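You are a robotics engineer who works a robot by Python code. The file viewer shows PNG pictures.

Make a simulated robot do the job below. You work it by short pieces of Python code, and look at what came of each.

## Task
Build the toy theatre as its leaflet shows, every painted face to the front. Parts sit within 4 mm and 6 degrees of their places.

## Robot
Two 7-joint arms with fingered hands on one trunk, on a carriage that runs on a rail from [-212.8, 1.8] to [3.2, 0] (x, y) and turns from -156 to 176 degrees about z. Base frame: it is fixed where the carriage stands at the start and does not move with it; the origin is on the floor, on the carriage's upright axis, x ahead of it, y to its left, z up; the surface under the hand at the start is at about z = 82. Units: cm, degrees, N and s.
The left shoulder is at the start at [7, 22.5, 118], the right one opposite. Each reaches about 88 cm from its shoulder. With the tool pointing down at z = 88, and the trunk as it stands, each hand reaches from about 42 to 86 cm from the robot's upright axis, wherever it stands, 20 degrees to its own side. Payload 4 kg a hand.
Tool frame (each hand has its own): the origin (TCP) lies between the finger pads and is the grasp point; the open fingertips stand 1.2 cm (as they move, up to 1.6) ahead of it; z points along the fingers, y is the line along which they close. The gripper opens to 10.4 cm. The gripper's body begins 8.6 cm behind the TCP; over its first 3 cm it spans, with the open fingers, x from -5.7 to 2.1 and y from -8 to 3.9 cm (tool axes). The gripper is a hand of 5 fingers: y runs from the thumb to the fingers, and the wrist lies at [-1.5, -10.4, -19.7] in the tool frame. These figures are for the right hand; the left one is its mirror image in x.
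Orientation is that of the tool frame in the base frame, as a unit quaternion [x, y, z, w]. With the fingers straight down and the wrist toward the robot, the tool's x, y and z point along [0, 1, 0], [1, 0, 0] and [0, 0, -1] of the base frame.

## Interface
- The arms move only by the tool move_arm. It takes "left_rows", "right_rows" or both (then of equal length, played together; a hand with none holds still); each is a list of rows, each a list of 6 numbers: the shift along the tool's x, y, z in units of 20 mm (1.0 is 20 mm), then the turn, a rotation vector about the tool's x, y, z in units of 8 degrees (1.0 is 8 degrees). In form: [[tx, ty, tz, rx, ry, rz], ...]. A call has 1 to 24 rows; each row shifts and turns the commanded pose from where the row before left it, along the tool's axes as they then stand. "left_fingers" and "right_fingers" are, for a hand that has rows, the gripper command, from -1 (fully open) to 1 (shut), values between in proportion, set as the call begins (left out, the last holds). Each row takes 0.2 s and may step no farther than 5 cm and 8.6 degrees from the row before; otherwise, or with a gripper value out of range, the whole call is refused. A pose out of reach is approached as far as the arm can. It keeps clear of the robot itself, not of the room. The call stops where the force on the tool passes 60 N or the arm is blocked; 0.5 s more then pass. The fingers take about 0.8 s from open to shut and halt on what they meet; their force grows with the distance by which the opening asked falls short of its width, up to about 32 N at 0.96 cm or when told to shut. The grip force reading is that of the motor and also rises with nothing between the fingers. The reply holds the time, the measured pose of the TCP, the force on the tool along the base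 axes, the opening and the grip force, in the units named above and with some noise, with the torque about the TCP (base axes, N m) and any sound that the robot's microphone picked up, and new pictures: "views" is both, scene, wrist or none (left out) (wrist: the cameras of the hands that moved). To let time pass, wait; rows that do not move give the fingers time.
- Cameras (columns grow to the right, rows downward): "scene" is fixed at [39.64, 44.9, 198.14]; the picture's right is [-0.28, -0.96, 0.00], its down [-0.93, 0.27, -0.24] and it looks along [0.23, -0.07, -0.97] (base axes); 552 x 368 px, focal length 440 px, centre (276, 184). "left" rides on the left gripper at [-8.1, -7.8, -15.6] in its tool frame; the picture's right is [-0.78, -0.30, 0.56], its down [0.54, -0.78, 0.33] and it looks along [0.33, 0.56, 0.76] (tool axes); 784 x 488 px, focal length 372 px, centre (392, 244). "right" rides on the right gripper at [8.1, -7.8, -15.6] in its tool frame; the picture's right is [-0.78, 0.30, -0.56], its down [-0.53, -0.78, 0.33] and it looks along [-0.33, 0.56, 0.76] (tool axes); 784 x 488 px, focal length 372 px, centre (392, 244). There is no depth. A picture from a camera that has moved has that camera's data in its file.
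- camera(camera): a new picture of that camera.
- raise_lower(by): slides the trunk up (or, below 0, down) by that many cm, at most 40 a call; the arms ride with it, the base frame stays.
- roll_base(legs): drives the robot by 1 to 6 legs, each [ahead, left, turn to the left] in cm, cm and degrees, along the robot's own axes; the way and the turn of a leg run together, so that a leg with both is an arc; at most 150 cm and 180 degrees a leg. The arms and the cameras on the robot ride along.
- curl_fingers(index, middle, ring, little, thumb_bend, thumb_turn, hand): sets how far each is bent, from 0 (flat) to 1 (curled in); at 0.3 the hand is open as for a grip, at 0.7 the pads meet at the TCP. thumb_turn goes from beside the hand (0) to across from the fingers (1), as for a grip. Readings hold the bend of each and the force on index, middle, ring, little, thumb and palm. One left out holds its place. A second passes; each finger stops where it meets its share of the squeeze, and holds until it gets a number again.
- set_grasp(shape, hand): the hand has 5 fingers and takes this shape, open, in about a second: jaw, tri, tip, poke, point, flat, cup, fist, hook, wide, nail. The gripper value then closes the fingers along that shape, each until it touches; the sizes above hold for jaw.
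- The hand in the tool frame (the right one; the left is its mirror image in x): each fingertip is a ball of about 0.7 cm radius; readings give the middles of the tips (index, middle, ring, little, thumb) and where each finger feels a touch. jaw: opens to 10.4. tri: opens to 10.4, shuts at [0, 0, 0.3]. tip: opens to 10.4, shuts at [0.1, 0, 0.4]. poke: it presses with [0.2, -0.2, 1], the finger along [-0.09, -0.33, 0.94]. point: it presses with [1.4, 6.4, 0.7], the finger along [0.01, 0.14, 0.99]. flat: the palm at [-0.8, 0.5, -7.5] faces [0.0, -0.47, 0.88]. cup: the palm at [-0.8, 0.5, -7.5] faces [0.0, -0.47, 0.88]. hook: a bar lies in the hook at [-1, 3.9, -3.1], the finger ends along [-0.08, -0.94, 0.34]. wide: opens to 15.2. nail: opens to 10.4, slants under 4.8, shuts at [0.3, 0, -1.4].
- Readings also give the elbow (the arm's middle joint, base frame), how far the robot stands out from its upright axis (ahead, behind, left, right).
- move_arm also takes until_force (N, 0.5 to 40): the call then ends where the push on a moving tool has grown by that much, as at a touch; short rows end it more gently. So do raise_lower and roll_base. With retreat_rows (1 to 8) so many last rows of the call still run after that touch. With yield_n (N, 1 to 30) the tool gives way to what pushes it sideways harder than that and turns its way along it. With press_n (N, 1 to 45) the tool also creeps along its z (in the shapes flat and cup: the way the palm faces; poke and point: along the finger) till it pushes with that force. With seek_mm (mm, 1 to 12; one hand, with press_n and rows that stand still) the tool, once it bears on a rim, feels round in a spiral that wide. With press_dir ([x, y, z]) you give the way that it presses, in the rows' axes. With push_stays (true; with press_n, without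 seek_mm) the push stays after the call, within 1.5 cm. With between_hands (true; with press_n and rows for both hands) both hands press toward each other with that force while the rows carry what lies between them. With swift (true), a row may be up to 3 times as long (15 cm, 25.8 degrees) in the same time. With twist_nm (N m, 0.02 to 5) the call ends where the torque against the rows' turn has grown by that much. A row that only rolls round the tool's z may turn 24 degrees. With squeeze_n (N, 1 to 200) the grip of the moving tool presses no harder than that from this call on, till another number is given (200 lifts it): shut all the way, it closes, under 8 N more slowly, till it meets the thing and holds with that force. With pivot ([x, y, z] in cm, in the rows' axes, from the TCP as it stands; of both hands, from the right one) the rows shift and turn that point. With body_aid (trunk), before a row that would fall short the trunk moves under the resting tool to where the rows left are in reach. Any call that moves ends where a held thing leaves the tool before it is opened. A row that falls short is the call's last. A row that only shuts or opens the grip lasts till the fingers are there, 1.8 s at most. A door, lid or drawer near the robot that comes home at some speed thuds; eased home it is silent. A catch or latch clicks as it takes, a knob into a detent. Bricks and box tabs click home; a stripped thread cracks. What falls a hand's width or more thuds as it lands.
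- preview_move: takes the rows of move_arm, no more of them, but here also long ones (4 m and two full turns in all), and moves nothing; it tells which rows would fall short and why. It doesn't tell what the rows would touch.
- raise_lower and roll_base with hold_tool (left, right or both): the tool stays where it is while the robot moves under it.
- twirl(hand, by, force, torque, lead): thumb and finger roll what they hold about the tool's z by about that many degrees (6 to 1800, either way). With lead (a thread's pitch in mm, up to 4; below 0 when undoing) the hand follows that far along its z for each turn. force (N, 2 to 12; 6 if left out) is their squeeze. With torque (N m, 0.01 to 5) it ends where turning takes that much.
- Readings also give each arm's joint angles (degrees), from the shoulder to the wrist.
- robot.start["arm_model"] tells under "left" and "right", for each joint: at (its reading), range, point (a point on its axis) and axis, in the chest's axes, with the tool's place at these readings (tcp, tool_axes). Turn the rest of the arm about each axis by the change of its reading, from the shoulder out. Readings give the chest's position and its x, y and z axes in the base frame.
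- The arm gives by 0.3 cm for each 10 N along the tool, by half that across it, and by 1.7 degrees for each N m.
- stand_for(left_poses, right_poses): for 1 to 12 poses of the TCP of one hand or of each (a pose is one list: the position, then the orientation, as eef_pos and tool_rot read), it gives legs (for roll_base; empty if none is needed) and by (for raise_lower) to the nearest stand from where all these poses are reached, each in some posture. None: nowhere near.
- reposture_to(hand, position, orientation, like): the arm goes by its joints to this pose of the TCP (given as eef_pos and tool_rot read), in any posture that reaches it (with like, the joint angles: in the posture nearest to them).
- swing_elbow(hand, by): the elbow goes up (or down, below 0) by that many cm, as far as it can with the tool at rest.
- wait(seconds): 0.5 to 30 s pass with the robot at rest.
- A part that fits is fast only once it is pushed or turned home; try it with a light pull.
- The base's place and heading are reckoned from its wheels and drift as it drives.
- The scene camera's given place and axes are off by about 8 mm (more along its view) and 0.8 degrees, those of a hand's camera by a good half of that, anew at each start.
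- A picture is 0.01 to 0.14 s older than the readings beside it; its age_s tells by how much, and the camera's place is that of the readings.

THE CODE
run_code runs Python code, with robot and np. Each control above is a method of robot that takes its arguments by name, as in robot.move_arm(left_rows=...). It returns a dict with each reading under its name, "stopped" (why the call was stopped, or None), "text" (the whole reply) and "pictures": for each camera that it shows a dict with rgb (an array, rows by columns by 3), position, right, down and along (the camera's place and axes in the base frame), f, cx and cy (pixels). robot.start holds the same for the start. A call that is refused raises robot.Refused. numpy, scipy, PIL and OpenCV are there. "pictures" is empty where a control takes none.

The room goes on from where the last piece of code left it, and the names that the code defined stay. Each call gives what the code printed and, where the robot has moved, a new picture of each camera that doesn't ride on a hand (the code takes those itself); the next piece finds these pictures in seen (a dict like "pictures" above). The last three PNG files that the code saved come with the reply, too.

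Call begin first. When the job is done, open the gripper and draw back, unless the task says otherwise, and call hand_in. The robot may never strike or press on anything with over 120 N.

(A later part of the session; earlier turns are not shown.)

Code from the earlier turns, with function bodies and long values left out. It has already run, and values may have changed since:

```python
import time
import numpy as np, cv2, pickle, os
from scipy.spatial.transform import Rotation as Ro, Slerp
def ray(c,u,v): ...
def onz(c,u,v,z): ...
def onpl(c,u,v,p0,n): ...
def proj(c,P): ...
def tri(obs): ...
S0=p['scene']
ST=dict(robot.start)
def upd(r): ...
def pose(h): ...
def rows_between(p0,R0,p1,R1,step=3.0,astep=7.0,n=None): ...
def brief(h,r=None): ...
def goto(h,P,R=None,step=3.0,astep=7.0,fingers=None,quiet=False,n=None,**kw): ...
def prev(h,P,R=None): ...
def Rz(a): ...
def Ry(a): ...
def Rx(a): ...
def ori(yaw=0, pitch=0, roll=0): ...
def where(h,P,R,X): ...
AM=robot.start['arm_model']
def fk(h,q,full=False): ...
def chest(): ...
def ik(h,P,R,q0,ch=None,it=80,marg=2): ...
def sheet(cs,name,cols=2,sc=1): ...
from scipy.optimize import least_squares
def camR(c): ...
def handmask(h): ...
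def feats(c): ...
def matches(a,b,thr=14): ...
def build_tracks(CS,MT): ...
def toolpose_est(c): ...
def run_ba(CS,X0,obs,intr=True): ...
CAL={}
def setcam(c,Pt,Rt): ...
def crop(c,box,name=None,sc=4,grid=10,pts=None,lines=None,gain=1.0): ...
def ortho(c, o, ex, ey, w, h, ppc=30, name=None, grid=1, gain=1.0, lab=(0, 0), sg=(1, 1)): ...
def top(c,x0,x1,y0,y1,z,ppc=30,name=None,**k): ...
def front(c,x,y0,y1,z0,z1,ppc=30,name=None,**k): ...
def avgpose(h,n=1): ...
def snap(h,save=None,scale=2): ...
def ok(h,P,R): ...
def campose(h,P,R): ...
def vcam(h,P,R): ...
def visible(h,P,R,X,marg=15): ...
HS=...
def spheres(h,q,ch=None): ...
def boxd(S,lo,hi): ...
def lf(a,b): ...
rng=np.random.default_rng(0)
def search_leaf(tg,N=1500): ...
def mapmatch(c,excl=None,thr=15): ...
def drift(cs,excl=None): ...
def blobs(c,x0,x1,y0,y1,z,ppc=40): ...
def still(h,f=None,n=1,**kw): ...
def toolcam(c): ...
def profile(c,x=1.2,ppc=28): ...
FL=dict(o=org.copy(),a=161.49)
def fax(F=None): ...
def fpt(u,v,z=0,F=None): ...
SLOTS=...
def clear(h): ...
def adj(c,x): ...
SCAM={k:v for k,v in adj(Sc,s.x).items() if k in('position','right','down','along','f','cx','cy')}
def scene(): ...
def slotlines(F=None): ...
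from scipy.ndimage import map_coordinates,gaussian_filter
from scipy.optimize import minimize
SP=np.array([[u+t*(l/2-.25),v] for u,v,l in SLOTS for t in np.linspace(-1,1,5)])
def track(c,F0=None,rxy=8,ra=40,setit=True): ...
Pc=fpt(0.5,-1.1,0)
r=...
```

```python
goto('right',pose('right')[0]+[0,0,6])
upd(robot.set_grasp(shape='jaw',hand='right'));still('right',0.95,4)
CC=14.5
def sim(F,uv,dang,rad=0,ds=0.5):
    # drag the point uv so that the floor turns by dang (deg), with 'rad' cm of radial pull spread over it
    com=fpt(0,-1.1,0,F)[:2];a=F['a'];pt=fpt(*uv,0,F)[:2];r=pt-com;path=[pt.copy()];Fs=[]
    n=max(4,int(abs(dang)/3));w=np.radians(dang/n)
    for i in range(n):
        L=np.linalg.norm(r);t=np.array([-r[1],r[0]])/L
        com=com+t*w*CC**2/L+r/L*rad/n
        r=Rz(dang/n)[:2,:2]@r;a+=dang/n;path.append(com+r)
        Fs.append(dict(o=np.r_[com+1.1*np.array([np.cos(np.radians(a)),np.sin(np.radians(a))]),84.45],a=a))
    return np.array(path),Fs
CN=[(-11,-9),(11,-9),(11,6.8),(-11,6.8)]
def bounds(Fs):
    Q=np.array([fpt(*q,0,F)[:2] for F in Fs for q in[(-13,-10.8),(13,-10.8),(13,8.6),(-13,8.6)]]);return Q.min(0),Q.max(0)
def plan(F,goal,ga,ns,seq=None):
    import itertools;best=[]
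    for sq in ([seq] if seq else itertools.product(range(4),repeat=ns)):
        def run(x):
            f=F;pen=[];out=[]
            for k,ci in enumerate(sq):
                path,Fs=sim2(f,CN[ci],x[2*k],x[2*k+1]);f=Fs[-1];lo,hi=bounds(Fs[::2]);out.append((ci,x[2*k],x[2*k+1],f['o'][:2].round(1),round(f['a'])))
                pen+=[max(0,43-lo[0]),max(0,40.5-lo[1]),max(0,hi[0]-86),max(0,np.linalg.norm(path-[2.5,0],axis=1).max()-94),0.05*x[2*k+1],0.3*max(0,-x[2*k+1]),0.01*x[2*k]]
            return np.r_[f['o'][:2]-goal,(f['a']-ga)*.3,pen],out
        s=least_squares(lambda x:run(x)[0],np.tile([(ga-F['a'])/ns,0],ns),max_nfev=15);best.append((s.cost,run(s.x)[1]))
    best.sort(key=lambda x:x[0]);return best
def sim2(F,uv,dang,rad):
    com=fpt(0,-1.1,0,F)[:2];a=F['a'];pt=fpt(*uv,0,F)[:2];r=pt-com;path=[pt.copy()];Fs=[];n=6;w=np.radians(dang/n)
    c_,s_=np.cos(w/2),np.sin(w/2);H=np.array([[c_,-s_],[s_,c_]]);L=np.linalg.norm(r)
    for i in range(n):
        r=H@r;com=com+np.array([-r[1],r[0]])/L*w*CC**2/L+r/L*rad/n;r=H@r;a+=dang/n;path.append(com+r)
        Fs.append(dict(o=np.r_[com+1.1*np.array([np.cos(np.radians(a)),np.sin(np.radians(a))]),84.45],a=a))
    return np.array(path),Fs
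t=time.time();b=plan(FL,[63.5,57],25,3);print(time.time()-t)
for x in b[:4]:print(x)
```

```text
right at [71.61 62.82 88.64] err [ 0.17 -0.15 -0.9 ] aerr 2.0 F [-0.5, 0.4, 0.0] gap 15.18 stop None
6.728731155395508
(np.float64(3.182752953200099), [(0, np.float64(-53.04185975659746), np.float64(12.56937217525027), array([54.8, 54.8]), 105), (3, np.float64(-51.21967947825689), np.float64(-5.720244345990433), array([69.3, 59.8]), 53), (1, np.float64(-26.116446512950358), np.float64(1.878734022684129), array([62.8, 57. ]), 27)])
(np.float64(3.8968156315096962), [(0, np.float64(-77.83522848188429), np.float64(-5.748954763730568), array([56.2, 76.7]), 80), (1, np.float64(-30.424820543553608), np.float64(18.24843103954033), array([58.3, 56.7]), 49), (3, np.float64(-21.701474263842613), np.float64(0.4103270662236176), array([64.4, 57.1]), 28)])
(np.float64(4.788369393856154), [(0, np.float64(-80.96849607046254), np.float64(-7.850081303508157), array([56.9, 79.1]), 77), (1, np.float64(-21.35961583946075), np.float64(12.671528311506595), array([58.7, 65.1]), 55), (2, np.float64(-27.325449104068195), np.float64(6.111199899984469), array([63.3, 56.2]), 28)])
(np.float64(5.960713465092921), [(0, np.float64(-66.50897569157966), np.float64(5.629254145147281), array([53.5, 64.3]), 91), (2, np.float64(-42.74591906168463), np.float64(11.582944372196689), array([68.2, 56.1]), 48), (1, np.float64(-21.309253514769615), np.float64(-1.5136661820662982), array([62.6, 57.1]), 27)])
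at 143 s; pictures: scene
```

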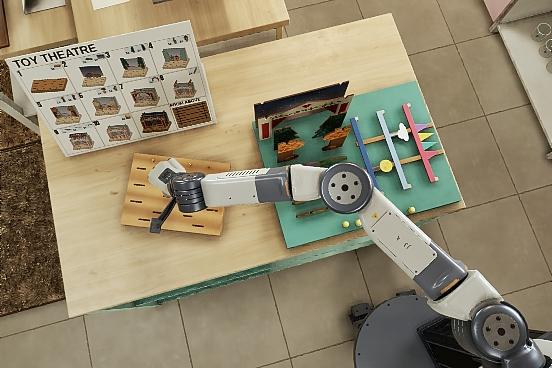

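```python
def follow(h,path,step=0.9,**kw):
    P,R=pose(h);rows=[]
    for a,b in zip(path[:-1],path[1:]):
        d=np.r_[b-a,0][:3];n=int(max(1,np.ceil(np.linalg.norm(d)/step)))
        rows+=[[float(x) for x in R.T@d/n/2]+[0,0,0]]*n
    for i in range(0,len(rows),24):
        r=upd(robot.move_arm(**{h+'_rows':rows[i:i+24]},**kw))
        if r['stopped']:break
    brief(h);return r
def land(h,uv,R):
    P=fpt(*uv,1.1)
    goto(h,np.r_[pose(h)[0][:2],max(pose(h)[0][2],90)],quiet=True)
    if not ok(h,P+[0,0,4],R): return False
    goto(h,P+[0,0,4],R,quiet=True);goto(h,P+[0,0,0.7],R,quiet=True)
    goto(h,P+[0,0,-1],R,step=0.4,until_force=4,quiet=True);still(h,None,4,press_n=10);brief(h);print(clear(h));return True
Rp=ori(30,0)
if land('right',(-11,-8.7),Rp):
    path,Fs=sim2(FL,(-11,-8.7),-20,5);print(Fs[-1])
    follow('right',path,press_n=10);track(scene(),Fs[-1],5,20)
```

```text
right pos [74.39 49.31 85.56] F [1.2, 0.1, 8.6] M [0.04, -0.03, -0.01] gap 0.44 ff [5.7, 0.2, 0.1, 0.2, 2.8, 0.0] stop None
(np.float64(1.3), np.float64(10.1), np.float64(12.6))
{'o': array([65.28, 57.9 , 84.45]), 'a': 137.59707319759713}
right pos [64.48 43.96 83.26] F [3.0, 2.2, 10.2] M [0.13, -0.09, 0.0] gap 0.42 ff [9.0, 0.0, 0.1, 0.0, 1.5, 0.0] stop None
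floor [70.33 62.72] a 157.68 score 0.53 corners [[75.4, 46.6], [85.3, 70.6], [67.3, 78.0], [57.4, 54.0]]
at 153 s; pictures: scene
```

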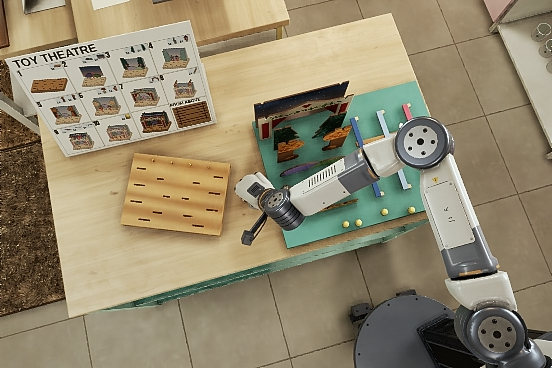

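```python
goto('right',pose('right')[0]+[0,0,2]);goto('right',[64,50,94],ori(20,0))
r=upd(robot.set_grasp(shape='point',hand='right'));r=still('right',None,3);print(r['right_fingertips'],r['right_bend'])
c=snap('right','r.png',1.2)
CN=[(-11.3,-11.5),(13.7,-9.1),(11.3,9.3),(-13.7,6.9),]
NI=[(0,1),(-1,0),(0,-1),(1,0)]   # inward normals
def simp(F,k,dang,bias=8,uv=None,nin=None):
    uv=uv or CN[k];nin=nin or NI[k]
    com=fpt(0,-1.1,0,F)[:2];a=F['a'];r=np.array([uv[0],uv[1]+1.1]);n=max(3,int(abs(dang)/3));w=np.radians(dang/n)
    f=Rz(bias)[:2,:2]@np.array(nin,float);d=r[0]*f[1]-r[1]*f[0];path=[fpt(*uv,0,F)[:2]];Fs=[]
    for i in range(n):
        com=com+Rz(a+dang/n/2-90)[:2,:2]@f*w*CC**2/d;a+=dang/n
        Fs.append(dict(o=np.r_[com+1.1*np.array([np.cos(np.radians(a)),np.sin(np.radians(a))]),84.45],a=a));path.append(fpt(*uv,0,Fs[-1])[:2])
    return np.array(path),Fs,d
for k in range(4):print(k,[round(simp(FL,k,-10,b)[2],1) for b in(-15,0,15)])
```

```text
right at [64.49 43.84 84.62] err [ 0.01 -0.12 -0.64] aerr 0.6 F [-0.9, 0.4, 0.1] gap 0.35 stop None
right at [63.86 50.25 94.22] err [-0.14  0.25  0.22] aerr 0.4 F [0.6, 0.0, 0.2] gap 0.34 stop None
[[1.44, 6.18, -0.02], [-0.93, -0.7, -5.69], [-2.48, -1.0, -6.17], [-3.68, -0.98, -6.73], [1.8, 3.08, -2.76]] [0.29, 1.0, 1.0, 1.0, 0.98, 0.87]
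0 [np.float64(-8.2), np.float64(-11.3), np.float64(-13.6)]
1 [np.float64(-4.2), np.float64(-8.0), np.float64(-11.3)]
2 [np.float64(-8.2), np.float64(-11.3), np.float64(-13.6)]
3 [np.float64(-4.2), np.float64(-8.0), np.float64(-11.3)]
at 158 s; pictures: scene, r.png
```

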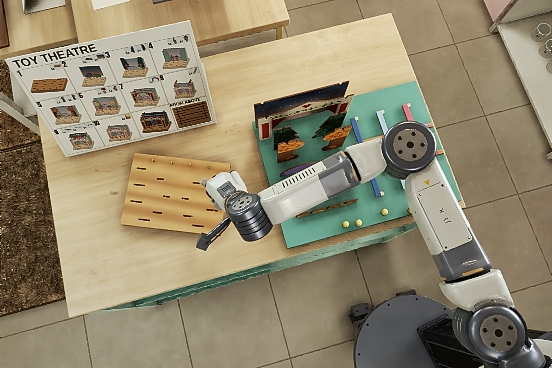

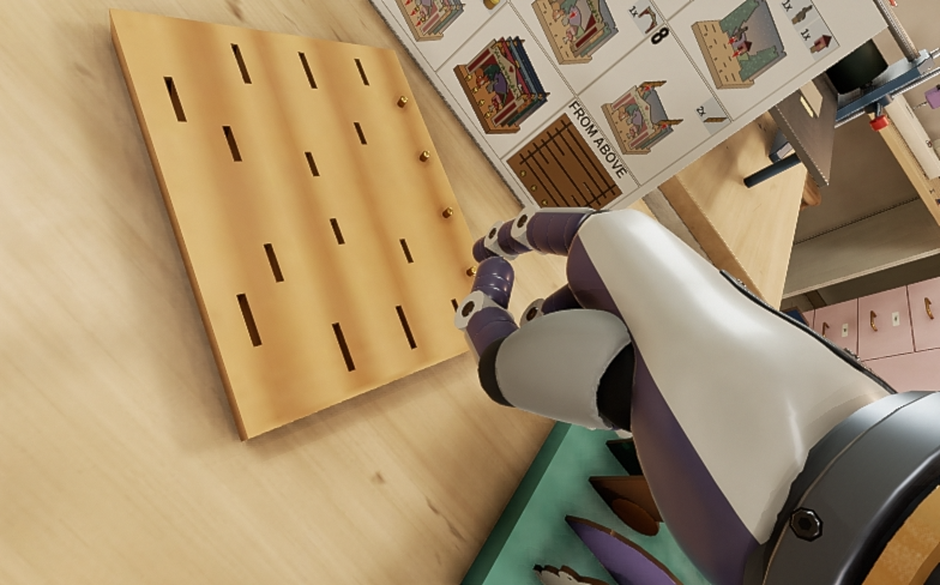

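```python
r=upd(robot.curl_fingers(hand='right',index=0.35,middle=1,ring=1,little=1,thumb_bend=0.3,thumb_turn=0.0));r=still('right',None,3);print(r['right_fingertips'],r['right_bend'])
c=snap('right','r.png',1.2)
import itertools
def plan2(F,goal,ga,ns):
    best=[]
    for sq in itertools.product(range(4),repeat=ns):
        if any(a==b for a,b in zip(sq,sq[1:])):continue
        def run(x):
            f=F;pen=[];out=[]
            for k,ci in enumerate(sq):
                path,Fs,_=simq(f,ci,x[k]);f=Fs[-1];lo,hi=bounds(Fs);out.append((ci,round(x[k]),f['o'][:2].round(1).tolist(),round(f['a']),round(np.linalg.norm(path-[2.5,0],axis=1).max())))
                pen+=[max(0,43-lo[0]),max(0,40.5-lo[1]),max(0,hi[0]-86),max(0,np.linalg.norm(path-[2.5,0],axis=1).max()-100),0.01*x[k]]
            return np.r_[f['o'][:2]-goal,(f['a']-ga)*.3,pen],out
        s=least_squares(lambda x:run(x)[0],np.full(ns,(ga-F['a'])/ns),bounds=(-100,0),max_nfev=10);best.append((round(s.cost,1),run(s.x)[1]))
    best.sort(key=lambda x:x[0]);return best
def R2(a): a=np.radians(a);return np.array([[np.cos(a),-np.sin(a)],[np.sin(a),np.cos(a)]])
def simq(F,k,dang,bias=8):
    uv=CN[k];com=fpt(0,-1.1,0,F)[:2];a=F['a'];r=np.array([uv[0],uv[1]+1.1]);n=4;w=np.radians(dang/n)
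    f=R2(bias)@np.array(NI[k],float);d=r[0]*f[1]-r[1]*f[0];path=[com+R2(a-90)@r];Fs=[]
    for i in range(n):
        com=com+R2(a+dang/n/2-90)@f*w*CC**2/d;a+=dang/n
        Fs.append(dict(o=np.r_[com+1.1*R2(a)[:,0],84.45],a=a));path.append(com+R2(a-90)@r)
    return np.array(path),Fs,d
for ns in(3,4):
    for x in plan2(FL,[63.5,57],25,ns)[:3]:print(x)
```

```text
[[0.59, 5.19, 0.4], [-0.93, -0.7, -5.69], [-2.48, -1.0, -6.17], [-3.68, -0.98, -6.73], [10.73, -3.05, -7.28]] [0.35, 1.0, 1.0, 1.0, 0.29, 0.06]
(np.float64(29.5), [(0, -49, [60.2, 72.0], 109, 88), (2, -60, [60.4, 55.0], 49, 107), (0, -19, [64.3, 58.7], 30, 78)])
(np.float64(33.4), [(0, -24, [64.3, 66.2], 133, 88), (2, -56, [71.5, 52.0], 77, 104), (1, -38, [59.3, 57.4], 39, 90)])
(np.float64(39.8), [(0, -57, [59.5, 74.1], 101, 88), (2, -49, [59.0, 60.1], 52, 108), (3, -17, [64.1, 55.9], 35, 93)])
(np.float64(8.9), [(0, -41, [61.3, 69.9], 117, 88), (1, -27, [52.6, 66.4], 90, 101), (3, -43, [68.5, 62.6], 47, 98), (2, -24, [63.8, 57.4], 24, 102)])
(np.float64(13.5), [(0, -40, [61.4, 69.7], 118, 88), (1, -12, [57.7, 67.5], 105, 101), (2, -47, [58.5, 54.0], 58, 102), (0, -28, [63.8, 60.0], 30, 79)])
(np.float64(13.7), [(0, -38, [61.8, 69.1], 120, 88), (2, -51, [65.9, 55.3], 70, 105), (0, -23, [69.0, 61.2], 46, 79), (2, -22, [64.5, 56.4], 24, 101)])
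at 160 s; pictures: scene, r.png
```

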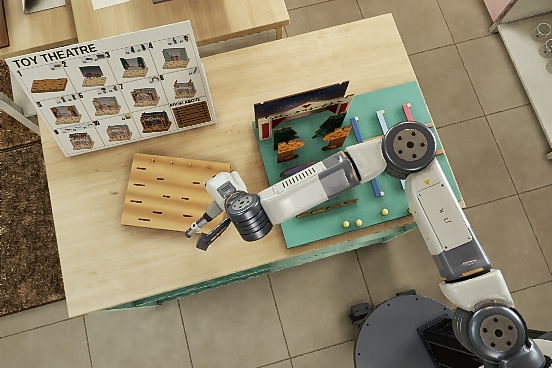

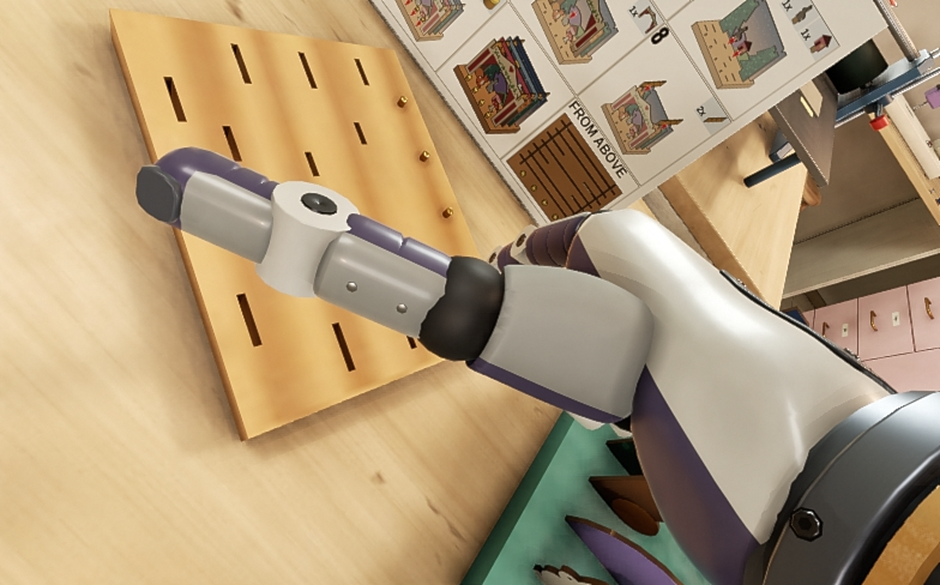

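```python
TIP=np.array([0.59,5.19,0.4])
def tipto(h,P,R,**k): return goto(h,np.array(P)-R@TIP,R,**k)
def approach(k,R,uv=None,nin=None):
    uv=np.array(uv or CN[k]);nin=np.array(nin or NI[k]);P=fpt(*(uv-nin*1.2),0);P[2]=83.4
    if not ok('right',P+[0,0,5.5]-R@TIP,R):return False
    tipto('right',P+[0,0,5.5],R,quiet=True)
    if not ok('right',P-R@TIP,R):return False
    r=tipto('right',P,R,step=0.5,until_force=4);print(clear('right'),ST['right_joint angles']);return not r['stopped']
def stroke(k,dang,**kw):
    path,Fs,_=simp(FL,k,dang,**kw);P,R=pose('right');tp=(P+R@TIP)[:2]
    r=follow('right',np.r_[[tp],path],step=0.5,until_force=14);print('pred',Fs[-1]);track(scene(),Fs[-1],7,25)
Rp=ori(12,0)
if approach(0,Rp): stroke(0,-20)
```

```text
right at [72.81 45.92 83.69] err [-0.03  0.13 -0.11] aerr 0.3 F [0.1, -0.3, 0.3] gap 13.98 stop None
(np.float64(3.0), np.float64(8.3), np.float64(10.8)) [70.9, 97.2, -99.8, 82.8, -126.5, 56.9, -85.5]
right pos [61.45 47.66 83.65] F [1.4, -0.5, -0.5] M [-0.01, 0.0, -0.1] gap 13.86 ff [2.0, 0.0, 0.1, 0.1, 0.1, 0.0] stop None
pred {'o': array([65.27, 65.42, 84.45]), 'a': 137.68487998370392}
floor [65.49 65.25] a 136.28 score 0.54 corners [[64.3, 48.4], [82.3, 67.2], [68.3, 80.6], [50.3, 61.8]]
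at 171 s; pictures: scene
```

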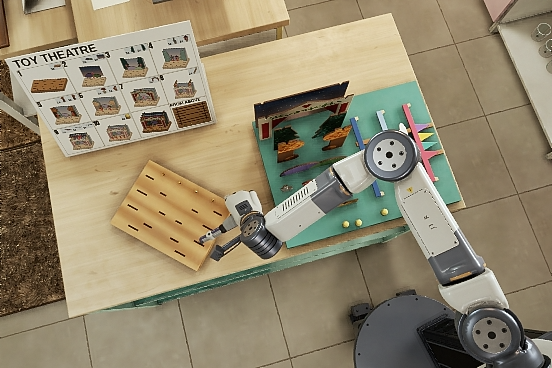

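```python
def leave(k,nin=None):
    U,V=fax();nin=nin or NI[k];d=-(U*nin[0]+V*nin[1])
    goto('right',pose('right')[0]+d*1.0,quiet=True);goto('right',pose('right')[0]+[0,0,6.5],quiet=True)
stroke(0,-14,bias=12);leave(0)
for ns in(3,4):
    for x in plan2(FL,[63.5,57],25,ns)[:3]:print(x)
```

```text
right pos [54.25 50.49 83.7 ] F [1.7, -1.3, 0.2] M [0.0, 0.02, -0.05] gap 13.85 ff [1.5, 0.0, 0.0, 0.0, 0.1, 0.0] stop None
pred {'o': array([62.68, 67.85, 84.45]), 'a': 122.27534479157768}
floor [62.92 67.89] a 120.88 score 0.53 corners [[57.3, 51.9], [79.6, 65.3], [69.7, 81.9], [47.3, 68.6]]
(np.float64(9.9), [(1, -30, [53.5, 63.6], 91, 102), (3, -38, [68.1, 60.9], 53, 95), (2, -23, [64.0, 55.5], 30, 101)])
(np.float64(15.2), [(1, -17, [57.6, 64.8], 104, 102), (2, -40, [58.7, 53.2], 63, 100), (0, -31, [64.2, 60.2], 32, 79)])
(np.float64(16.2), [(2, -49, [67.3, 54.7], 72, 105), (0, -25, [70.4, 61.1], 47, 80), (2, -25, [65.4, 55.9], 22, 102)])
(np.float64(4.4), [(1, -11, [59.7, 65.7], 110, 102), (2, -40, [62.0, 54.4], 70, 102), (0, -28, [65.9, 61.2], 42, 78), (2, -16, [62.6, 57.8], 26, 98)])
(np.float64(5.2), [(1, -28, [54.2, 63.7], 93, 102), (3, -41, [69.6, 61.2], 53, 96), (1, -6, [67.8, 62.2], 47, 86), (2, -22, [63.4, 57.4], 24, 101)])
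(np.float64(5.8), [(0, -4, [62.2, 69.0], 116, 77), (1, -26, [53.6, 65.5], 90, 101), (3, -39, [68.4, 62.4], 51, 97), (2, -26, [63.6, 56.7], 25, 102)])
at 177 s; pictures: scene
```

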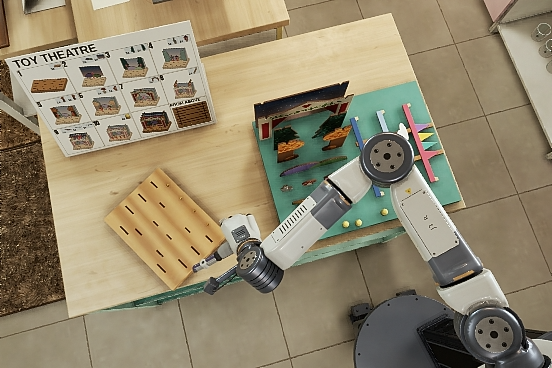

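```python
upd(robot.raise_lower(by=4));
goto('right',[62,55,92],ori(40,10));
Rp=ori(42,12)
if approach(1,Rp): stroke(1,-22,bias=15);leave(1)
print(ST['chest position'])
for ns in(2,3):
    for x in plan2(FL,[63.5,57],25,ns)[:3]:print(x)
```

```text
right at [61.97 54.92 91.9 ] err [-0.03 -0.08 -0.1 ] aerr 0.4 F [-0.7, 1.0, 0.2] gap 13.75 stop None
right at [77.11 63.87 82.59] err [ 0.18  0.04 -0.12] aerr 0.2 F [1.0, 0.1, 0.2] gap 13.75 stop None
(np.float64(6.4), np.float64(11.2), np.float64(7.9)) [57.9, 65.8, -92.5, 31.1, -110.4, 20.3, -127.2]
right pos [69.14 53.1  82.68] F [2.5, 1.3, 1.2] M [-0.01, 0.01, -0.1] gap 13.93 ff [3.3, 0.1, 0.0, 0.0, 0.0, 0.1] stop None
pred {'o': array([57.47, 63.96, 84.45]), 'a': 98.88044963146845}
floor [57.54 64.48] a 97.10 score 0.53 corners [[46.0, 52.2], [71.8, 55.4], [69.4, 74.6], [43.6, 71.4]]
[3.07, 0.06, 121.5]
(np.float64(13.6), [(2, -37, [57.6, 53.9], 60, 99), (0, -31, [63.3, 60.5], 30, 79)])
(np.float64(22.3), [(3, -28, [68.3, 64.6], 69, 94), (2, -36, [63.5, 55.3], 33, 106)])
(np.float64(32.7), [(1, -15, [52.4, 63.7], 82, 90), (3, -45, [68.3, 57.3], 38, 96)])
(np.float64(3.4), [(2, -32, [58.0, 55.3], 65, 99), (0, -24, [61.8, 61.1], 41, 76), (3, -13, [65.2, 57.4], 28, 96)])
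(np.float64(5.2), [(1, -8, [54.6, 63.9], 89, 90), (3, -36, [68.1, 61.1], 53, 95), (2, -24, [63.9, 55.6], 29, 101)])
(np.float64(7.5), [(2, -20, [58.4, 58.8], 77, 99), (3, -28, [68.7, 55.3], 50, 92), (1, -18, [63.8, 59.5], 31, 81)])
at 193 s; pictures: scene
```

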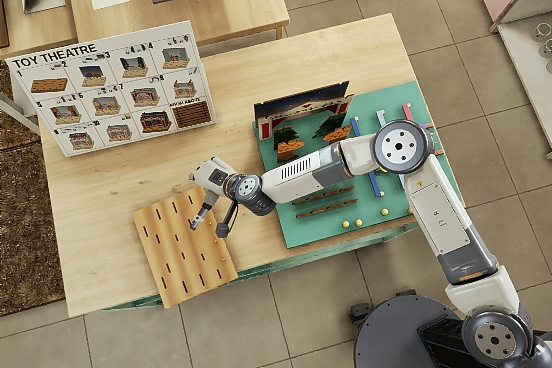

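```python
Rp=ori(52,12)
if approach(2,Rp): stroke(2,-31,bias=12);leave(2)
for ns in(2,3):
    for x in plan2(FL,[63.5,57],25,ns)[:3]:print(x)
```

```text
right at [64.62 71.9  82.84] err [-0.12  0.04  0.13] aerr 0.3 F [0.4, -0.1, -0.9] gap 13.71 stop None
(np.float64(14.1), np.float64(12.7), np.float64(7.9)) [58.2, 61.0, -79.2, 42.6, -132.3, 29.6, -120.0]
right pos [70.27 55.52 82.84] F [0.4, 1.1, 0.8] M [0.0, 0.0, 0.02] gap 13.86 ff [2.4, 0.1, 0.1, 0.0, 0.1, 0.0] stop None
pred {'o': array([58.65, 55.9 , 84.45]), 'a': 66.09527971572065}
floor [58.18 56.74] a 63.67 score 0.40 corners [[41.7, 52.8], [65.0, 41.3], [73.6, 58.7], [50.3, 70.2]]
(np.float64(2.7), [(0, -21, [61.4, 61.7], 43, 75), (3, -15, [65.4, 57.5], 28, 96)])
(np.float64(10.5), [(3, -10, [61.7, 55.2], 54, 86), (0, -20, [65.5, 59.4], 34, 78)])
(np.float64(12.5), [(2, -8, [57.5, 54.6], 56, 92), (0, -28, [63.0, 60.3], 28, 79)])
(np.float64(0.4), [(0, -22, [61.5, 61.9], 42, 76), (2, -5, [60.6, 60.7], 37, 95), (3, -12, [63.5, 57.0], 25, 95)])
(np.float64(0.5), [(0, -20, [61.3, 61.7], 43, 75), (3, -13, [64.8, 58.1], 31, 96), (2, -6, [63.5, 57.0], 25, 93)])
(np.float64(0.6), [(0, -18, [60.8, 61.1], 46, 74), (1, -5, [59.5, 62.1], 41, 76), (3, -17, [63.7, 57.2], 25, 95)])
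at 209 s; pictures: scene
```

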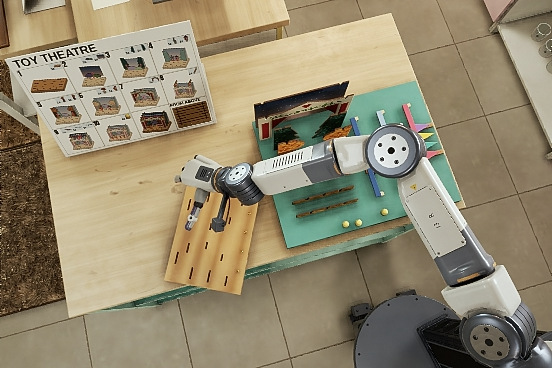

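```python
Rp=ori(55,8)
if approach(0,Rp): stroke(0,-20,bias=8);leave(0)
for ns in(1,2):
    for x in plan2(FL,[63.5,57],25,ns)[:3]:print(x)
```

```text
NO [39.92 45.78 83.07] right hand would fall short: row 8, 12 (row 8: joint 3, 5 at its end (1 is at the shoulder); short by 0.6 cm and 1.0 degrees; another posture of the arm reaches the last pose; with body_aid the robot looks for a place from which the rows are in reach)
(np.float64(24.8), [(0, -28, [62.8, 63.2], 36, 79)])
(np.float64(33.2), [(3, -17, [64.1, 53.7], 46, 88)])
(np.float64(69.1), [(2, -9, [57.3, 54.3], 55, 92)])
(np.float64(2.7), [(0, -21, [61.4, 61.7], 43, 75), (3, -15, [65.4, 57.5], 28, 96)])
(np.float64(10.5), [(3, -10, [61.7, 55.2], 54, 86), (0, -20, [65.5, 59.4], 34, 78)])
(np.float64(12.5), [(2, -8, [57.5, 54.6], 56, 92), (0, -28, [63.0, 60.3], 28, 79)])
at 212 s; pictures: scene
```

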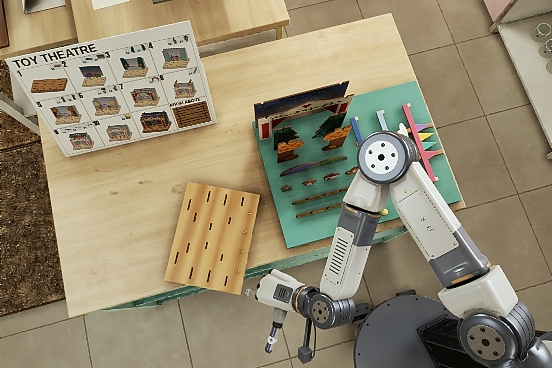

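```python
print(ST['right_joint angles'],ST['right_elbow'])
upd(robot.raise_lower(by=-3));goto('right',pose('right')[0]+[0,0,3])
Rp=ori(62,0)
if approach(0,Rp): stroke(0,-20,bias=8);leave(0)
for ns in(1,2):
    for x in plan2(FL,[63.5,57],25,ns)[:3]:print(x)
```

```text
[41.3, 91.0, -75.3, 134.5, -161.5, 75.9, -70.0] [57.18, 17.66, 120.54]
right at [39.93 46.01 88.3 ] err [ 0.15  0.06 -0.13] aerr 0.0 F [0.2, 0.1, -0.4] gap 13.75 stop None
right at [40.41 45.56 83.81] err [-0.09  0.05  0.01] aerr 0.6 F [0.0, -0.8, -0.3] gap 13.75 stop None
(np.float64(14.9), np.float64(15.7), np.float64(14.6)) [41.5, 94.3, -75.0, 129.9, -151.9, 62.1, -81.3]
right pos [43.28 56.81 83.85] F [-1.9, -2.9, 1.0] M [0.04, -0.01, 0.03] gap 13.58 ff [2.7, 0.0, 0.1, 0.1, 0.1, 0.0] stop None
pred {'o': array([61.23, 61.6 , 84.45]), 'a': 43.66565674968924}
floor [61.15 60.65] a 44.25 score 0.54 corners [[44.3, 62.4], [62.5, 43.8], [76.4, 57.3], [58.2, 76.0]]
(np.float64(2.5), [(3, -14, [65.0, 56.8], 30, 95)])
(np.float64(13.4), [(2, -11, [59.0, 58.1], 33, 94)])
(np.float64(19.7), [(0, -9, [63.1, 62.5], 35, 79)])
(np.float64(0.0), [(1, -5, [59.9, 61.7], 40, 76), (3, -15, [63.7, 57.2], 25, 95)])
(np.float64(0.6), [(3, -12, [64.4, 57.5], 33, 95), (2, -5, [63.3, 56.5], 27, 93)])
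(np.float64(0.8), [(3, -14, [65.1, 56.7], 30, 95), (1, -4, [64.2, 57.8], 26, 74)])
at 225 s; pictures: scene
```

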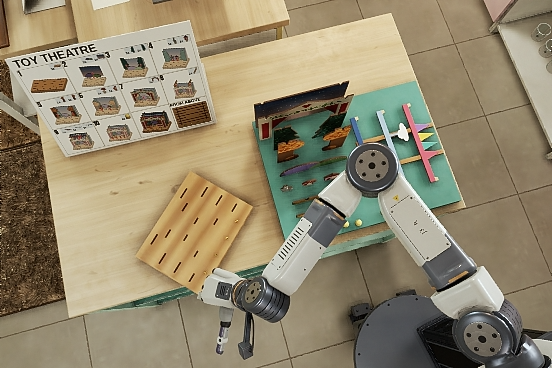

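```python
Rp=ori(62,8)
if approach(3,Rp): stroke(3,-16,bias=8);leave(3)
```

```text
right at [53.76 71.11 83.  ] err [-0.01 -0.16 -0.07] aerr 0.6 F [0.2, -0.6, 0.7] gap 13.75 stop None
(np.float64(13.9), np.float64(11.2), np.float64(9.4)) [52.8, 67.1, -66.1, 68.9, -138.6, 43.8, -120.2]
right pos [63.07 66.85 83.08] F [-2.5, 1.9, -0.6] M [-0.04, -0.02, 0.07] gap 13.74 ff [2.4, 0.0, 0.0, 0.1, 0.0, 0.1] stop None
pred {'o': array([65.48, 56.13, 84.45]), 'a': 28.24514618938653}
floor [65.17 56.42] a 27.75 score 0.21 corners [[49.6, 62.9], [61.7, 39.9], [78.8, 48.9], [66.7, 71.9]]
at 237 s; pictures: scene
```

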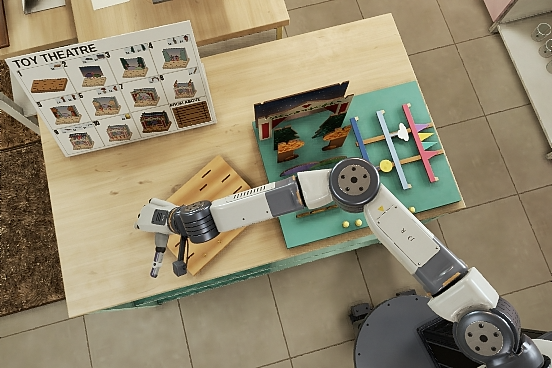

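```python
goto('right',[55,60,104],ori(55,5))
upd(robot.set_grasp(shape='jaw',hand='right'));still('right',-1,3)
FV2=[]
for P,R in [([62,44,104],ori(35,0)),([56,44,102],ori(25,5,-10))]:
    if ok('right',P,R): goto('right',P,R);upd(robot.wait(seconds=0.6));FV2.append(snap('right'));track(FV2[-1],rxy=1,ra=3)
goto('right',[20,56,118],ori(95,10));print(ST['right_joint angles'],ST['left_eef_pos'],ST['stands out'])
r=upd(robot.roll_base(legs=[[0,0,-100]]));print(r['robot x, y, heading'],r['stopped'],r['right_eef_pos'],r['left_eef_pos'],r['right_joint angles'],r['left_joint angles'])
```

```text
right at [ 54.99  60.23 103.9 ] err [-0.01  0.23 -0.1 ] aerr 0.4 F [0.1, -0.1, 0.8] gap 13.76 stop None
right at [ 62.01  44.04 104.29] err [0.01 0.04 0.29] aerr 0.3 F [-0.5, 0.6, -1.0] gap 10.19 stop None
floor [65.17 56.48] a 27.66 score 0.52 corners [[49.6, 63.0], [61.6, 39.9], [78.8, 49.0], [66.8, 72.0]]
right at [ 55.93  43.78 101.84] err [-0.07 -0.22 -0.16] aerr 0.2 F [-0.2, 0.2, -0.6] gap 10.19 stop None
floor [65.04 56.37] a 27.68 score 0.52 corners [[49.4, 62.9], [61.5, 39.8], [78.7, 48.9], [66.6, 71.9]]
right at [ 20.07  56.21 117.95] err [ 0.07  0.21 -0.05] aerr 0.5 F [-0.4, 0.2, -0.5] gap 10.19 stop None
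[83.3, 56.3, -46.4, 119.9, -117.7, 102.1, -126.8] [-44.96, 30.51, 116.71] [59.6, 22.8, 236.2, 57.9]
[2.91, 0.14, 1.3] None [56.05, -25.12, 117.83] [40.18, 43.0, 116.77] [83.2, 56.4, -46.3, 119.9, -117.8, 102.0, -126.7] [-24.4, 85.2, 67.5, 125.8, 86.5, -99.9, 39.0]
at 252 s; pictures: scene
```

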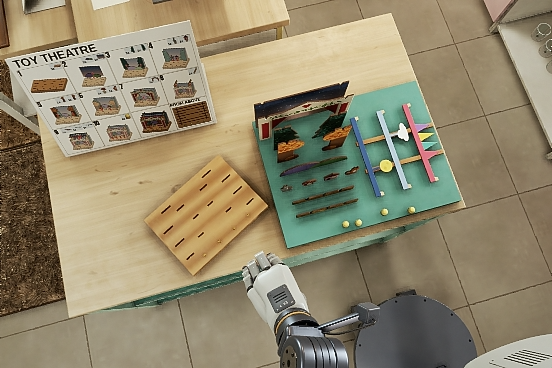

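```python
OBST={'tall':([71.5,13,80],[84,38,102]),'low':([55,14,80],[70,36,90]),'table':([47,-10,70],[108,97,86.5]),'leaf':([88,45,80],[108,90,109])}
THEATRE_H=0
def env_clear(S):
    d=min(boxd(S,*b) for b in OBST.values())
    if THEATRE_H>0:
        U,V=fax();Q=S.copy();Q[:,:3]=(S[:,:3]-FL['o'])@np.stack([U,V,[0,0,1]],1)
        d=min(d,boxd(Q,[-12.2,-8.5,-2],[12.2,8.6,THEATRE_H]))
    return d
def other(h): return 'left' if h=='right' else 'right'
def sph_d(A,B): return (np.linalg.norm(A[:,None,:3]-B[None,:,:3],axis=2)-A[:,None,3]-B[None,:,3]).min()
def lookR(cp,tg,px,roll):
    d=np.array(tg,float)-cp;d/=np.linalg.norm(d)
    b=np.array([(px[0]-392)/371.8,(px[1]-244)/371.8,1]);b/=np.linalg.norm(b)
    Rw=Ro.align_vectors([d,[0,0,-1]],[b,[0,1,0]],weights=[1e4,1])[0].as_matrix()
    return Ro.from_rotvec(d*np.radians(roll)).as_matrix()@Rw
def findview(h,cp,tgs,N=400,jit=2.0,So=None,minc=3,extra=None,q0=None):
    tgs=np.atleast_2d(np.array(tgs,float));tg=tgs.mean(0);q0=np.array(q0 if q0 is not None else ST[h+'_joint angles']);rg=np.array(AM[h]['range'])
    So=spheres(other(h),ST[other(h)+'_joint angles']) if So is None else So
    if extra is not None: So=np.r_[So,extra]
    P0,R0=pose(h);out=[];cpos,cR=chest();sh=cpos+cR@np.array(AM[h]['point'][1]);cand=[]
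    for _ in range(N*8):
        c=np.array(cp,float)+rng.normal(0,jit,3);px=[rng.uniform(120,480),rng.uniform(90,330)]
        if h=='left':px[0]=784-px[0]
        Rc=lookR(c,tg,px,rng.uniform(-120,120));R=Rc@CAL[h][1].T;P=c-R@CAL[h][0]
        hs=HS.copy()
        if h=='left':hs[:,0]*=-1
        H=np.c_[P+hs[:,:3]@R.T,hs[:,3]]
        if np.linalg.norm(H[6,:3]-sh)>64 or env_clear(H)<minc or sph_d(H,So)<minc:continue
        if not visible(h,P,R,tgs)[0].all():continue
        ang=np.degrees(np.linalg.norm(Ro.from_matrix(R0.T@R).as_rotvec()))
        cand.append((ang/40+np.linalg.norm(c-cp)/jit*0.5,P,R))
        if len(cand)>N:break
    cand.sort(key=lambda x:x[0])
    for k,P,R in cand[:60]:
        q,e=ik(h,P,R,q0)
        if e>0.1:continue
        S=spheres(h,q)
        if env_clear(S)<minc or sph_d(S,So)<minc:continue
        mg=np.minimum(q-rg[:,0],rg[:,1]-q).min()
        out.append((k+max(0,15-mg)/8,P,R,q))
    out.sort(key=lambda x:x[0]);print('views',len(cand),len(out));return out
def pathclear(h,P,R,extra=None,n=12):
    P0,R0=pose(h);q=np.array(ST[h+'_joint angles']);So=spheres(other(h),ST[other(h)+'_joint angles']);rv=Ro.from_matrix(R0.T@R).as_rotvec();m=[99,99]
    if extra is not None: So=np.r_[So,extra]
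    for t in np.linspace(0,1,n+1)[1:]:
        q,e=ik(h,P0+(np.array(P)-P0)*t,R0@Ro.from_rotvec(rv*t).as_matrix(),q);S=spheres(h,q)
        m=[min(m[0],env_clear(S)),min(m[1],sph_d(S,So))]
    return np.array(m)
def goview(h,cp,tgs,minc=3,**k):
    for _,P,R,q in findview(h,cp,tgs,minc=minc,**k)[:8]:
        pc=pathclear(h,P,R,k.get('extra'))
        if pc.min()<minc-1: print('path',pc);continue
        if ok(h,P,R): goto(h,P,R);return True
    print('no view');return False
goto('left',[46,40,116],ori(0,0));still('left',0.85,4)
Pl,Rl=pose('left')
goview('right',Pl+[0,-28,4],[Pl+[-8,0,14],Pl+[7,0,-2],Pl+[-7,0,-2],Pl+[7,0,10]])
c=snap('right','r.png',1.5)
```

```text
left at [ 46.18  39.96 115.87] err [ 0.18 -0.04 -0.13] aerr 0.3 F [-0.7, 0.0, 0.7] gap 10.39 stop None
views 381 49
right at [ 43.27  29.99 111.  ] err [-0.06  0.18 -0.16] aerr 0.3 F [0.0, 0.3, 0.1] gap 10.19 stop None
at 261 s; pictures: scene, r.png
```

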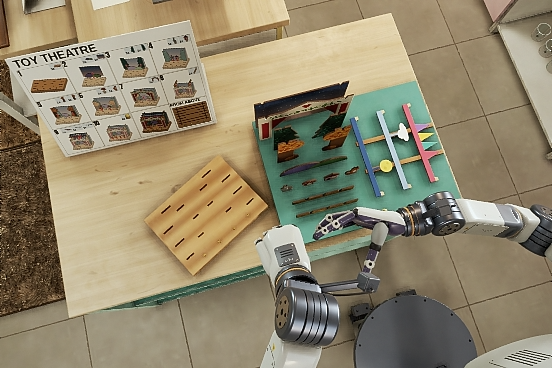

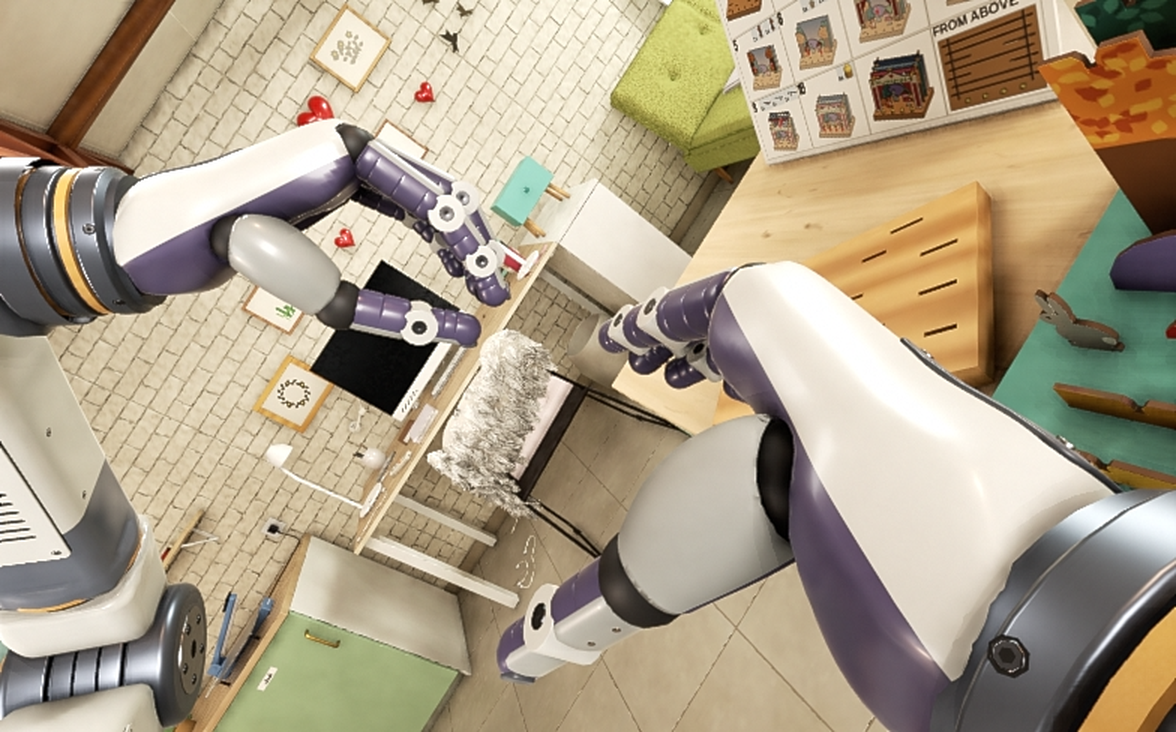

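```python
def sideprof(c,h='left',x=-0.5,ppc=30):
    P,R=pose(h);return ortho(c,P+R@[x,-9,-14],R[:,1],R[:,2],17,17,ppc,lab=(-9,-14))
ims=[]
for sh,f in(('jaw',0.92),('jaw',0.7),('tri',0.92),('tip',0.92),('tip',0.7)):
    if ST['left_shape']!=sh: upd(robot.set_grasp(shape=sh,hand='left'))
    r=still('left',f,3);r=still('left',None,3)
    print(sh,f,r['left_finger_gap'],r['left_bend'],r['left_fingertips'])
    ims.append(sideprof(snap('right')))
sheet(ims,'a.png',3)
upd(robot.set_grasp(shape='jaw',hand='left'))
for b in(0.4,0.5,0.6,0.7,0.8,0.9,1.0):
    r=upd(robot.curl_fingers(hand='left',index=b,middle=b,ring=b,little=b,thumb_bend=0.2,thumb_turn=1));print(b,r['left_bend'],r['left_fingertips'])
for b in(0.3,0.4,0.5,0.6,0.7,0.8,0.9,1.0):
    r=upd(robot.curl_fingers(hand='left',index=.2,middle=.2,ring=.2,little=.2,thumb_bend=b,thumb_turn=1));print(b,r['left_bend'],r['left_fingertips'][4])
```

```text
jaw 0.92 0.4 [0.69, 0.68, 0.68, 0.68, 0.68, 1.0] [[-0.7, 0.93, 0.36], [1.13, 0.92, 0.44], [2.68, 1.02, 0.16], [4.35, 1.21, -1.14], [0.06, -0.98, 0.36]]
jaw 0.7 1.57 [0.64, 0.64, 0.64, 0.64, 0.64, 1.0] [[-0.59, 1.51, 0.43], [1.09, 1.55, 0.41], [2.71, 1.53, 0.14], [4.36, 1.75, -1.21], [-0.03, -1.49, 0.28]]
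tri 0.92 0.35 [0.68, 0.69, 0.95, 0.96, 0.69, 1.0] [[-0.92, 0.93, 0.37], [0.9, 0.83, 0.33], [2.49, -0.71, -5.57], [3.6, -0.75, -6.05], [-0.05, -0.97, 0.32]]
tip 0.92 0.56 [0.68, 0.93, 0.95, 0.96, 0.68, 1.0] [[-0.12, 0.85, 0.38], [0.8, -0.37, -4.7], [2.49, -0.65, -5.55], [3.64, -0.81, -6.18], [-0.03, -1.07, 0.25]]
tip 0.7 1.61 [0.64, 0.93, 0.95, 0.96, 0.65, 1.0] [[-0.23, 1.52, 0.47], [0.8, -0.37, -4.7], [2.49, -0.65, -5.55], [3.64, -0.81, -6.18], [0.01, -1.5, 0.32]]
0.4 [0.4, 0.4, 0.4, 0.4, 0.22, 0.98] [[-0.63, 4.58, 0.41], [1.12, 4.73, 0.42], [2.69, 4.79, 0.03], [4.26, 4.78, -1.37], [-0.1, -6.63, -0.16]]
0.5 [0.5, 0.5, 0.5, 0.49, 0.22, 0.97] [[-0.59, 3.37, 0.37], [1.09, 3.3, 0.36], [2.74, 3.39, -0.01], [4.31, 3.61, -1.21], [-0.1, -6.63, -0.16]]
0.6 [0.6, 0.6, 0.6, 0.6, 0.2, 0.97] [[-0.57, 2.08, 0.42], [1.09, 1.95, 0.43], [2.72, 2.03, -0.01], [4.15, 2.2, -1.12], [-0.15, -6.65, -0.15]]
0.7 [0.69, 0.7, 0.7, 0.7, 0.19, 0.97] [[-0.59, 0.66, 0.38], [1.08, 0.7, 0.5], [2.76, 0.74, -0.05], [4.22, 0.93, -1.15], [-0.15, -6.65, -0.15]]
0.8 [0.78, 0.8, 0.8, 0.79, 0.29, 1.0] [[-0.42, -0.89, -0.87], [1.04, -1.0, -1.54], [2.48, -1.28, -1.99], [3.59, -0.64, -2.54], [-0.15, -6.65, -0.15]]
0.9 [0.88, 0.9, 0.9, 0.9, 0.27, 1.0] [[-0.43, -1.65, -3.4], [0.9, -1.43, -3.92], [2.25, -1.71, -4.3], [3.42, -1.51, -4.9], [-0.03, -6.68, -0.14]]
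1.0 [0.98, 1.0, 1.0, 1.0, 0.27, 1.0] [[-0.51, -0.83, -5.5], [0.83, -0.66, -5.7], [2.48, -0.97, -6.34], [3.56, -1.05, -6.65], [-0.03, -6.68, -0.14]]
0.3 [0.78, 0.75, 0.77, 0.78, 0.3, 0.98] [-0.02, -5.9, 0.22]
0.4 [0.5, 0.33, 0.4, 0.52, 0.42, 0.99] [-0.01, -4.69, 0.31]
0.5 [0.31, 0.2, 0.2, 0.32, 0.58, 0.99] [-0.08, -3.39, 0.29]
0.6 [0.22, 0.2, 0.2, 0.21, 0.6, 1.0] [-0.03, -2.1, 0.34]
0.7 [0.22, 0.2, 0.2, 0.21, 0.7, 1.0] [-0.02, -0.78, 0.33]
0.8 [0.22, 0.2, 0.2, 0.19, 0.94, 0.81] [-0.57, 0.86, -0.36]
0.9 [0.22, 0.2, 0.2, 0.19, 1.0, 0.64] [-1.91, 1.7, -0.98]
1.0 [0.22, 0.2, 0.2, 0.19, 1.0, 0.26] [-2.85, 3.62, -3.78]
at 293 s; pictures: scene, a.png
```

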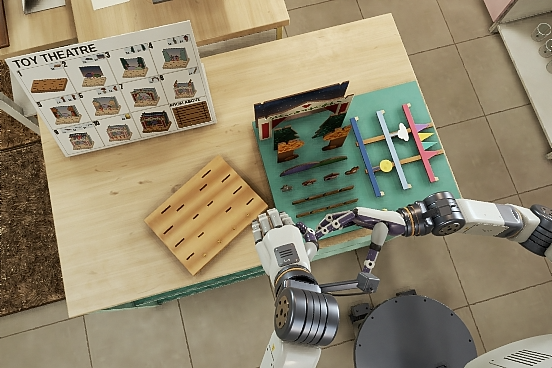

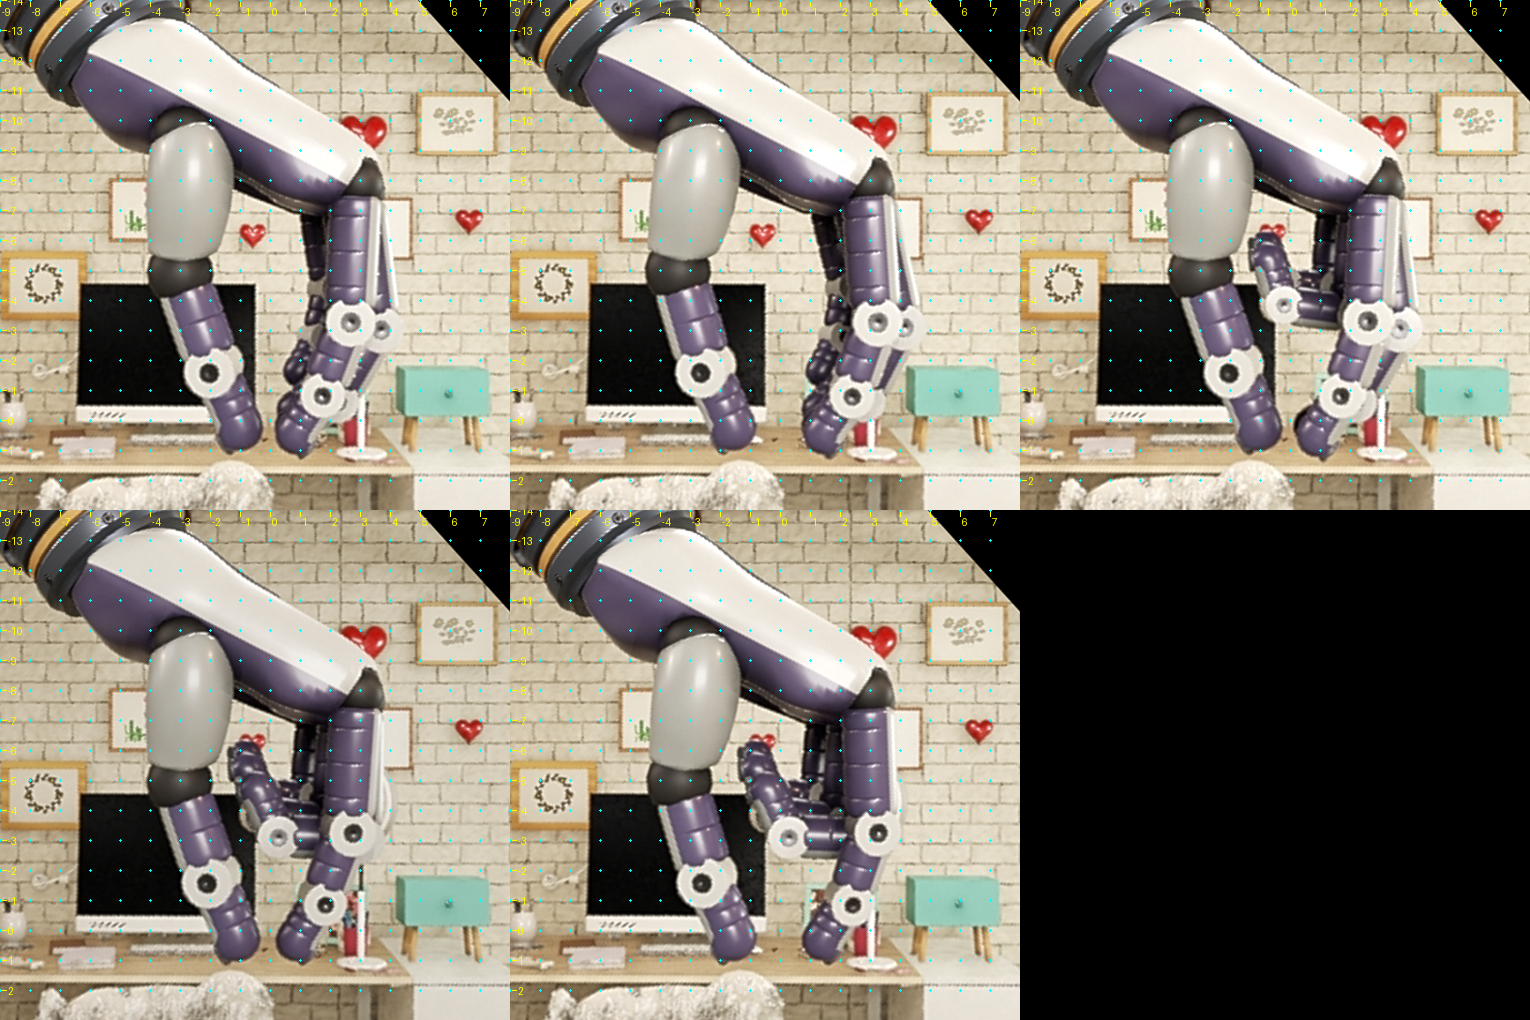

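```python
upd(robot.set_grasp(shape='tri',hand='left'));still('left',0.92,4)
ims=[]
if ok('left',[46,46,114],ori(-60,0)):
    print(pathclear('left',[46,46,114],ori(-60,0)))
for P,R in(([46,46,114],ori(-75,0)),([46,50,114],ori(80,0))):
    print(pathclear('left',P,R),ok('left',P,R))
```

```text
[22.28  5.14]
[22.28  4.38] True
[22.88  7.18] True
at 297 s; pictures: scene
```

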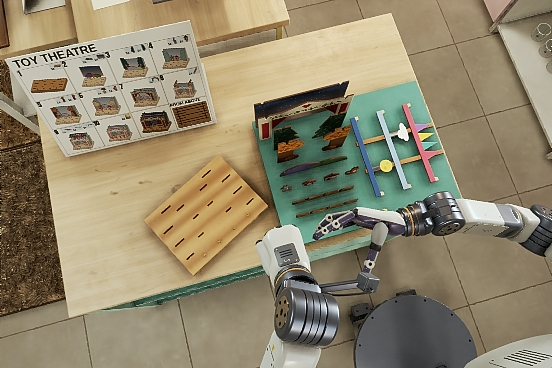

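```python
goto('left',[46,43,115],ori(-85,0));HV={}
def backprof(c,y=3,ppc=34):
    P,R=pose('left');return ortho(c,P+R@[-7,y,-14],R[:,0],R[:,2],15,17,ppc,lab=(-7,-14))
ims=[]
for sh in('tri','tip','jaw'):
    upd(robot.set_grasp(shape=sh,hand='left'));still('left',0.92,5);c=snap('right');HV[sh]=(c,pose('left'));ims.append(backprof(c))
sheet(ims,'a.png',3);print(ST['left_joint angles'])
```

```text
left at [ 46.03  43.08 115.1 ] err [0.03 0.08 0.1 ] aerr 0.2 F [1.5, -0.5, 0.4] gap 0.56 stop None
[-40.2, 104.6, 57.7, 85.5, 136.7, -96.8, -70.2]
at 312 s; pictures: scene, a.png
```

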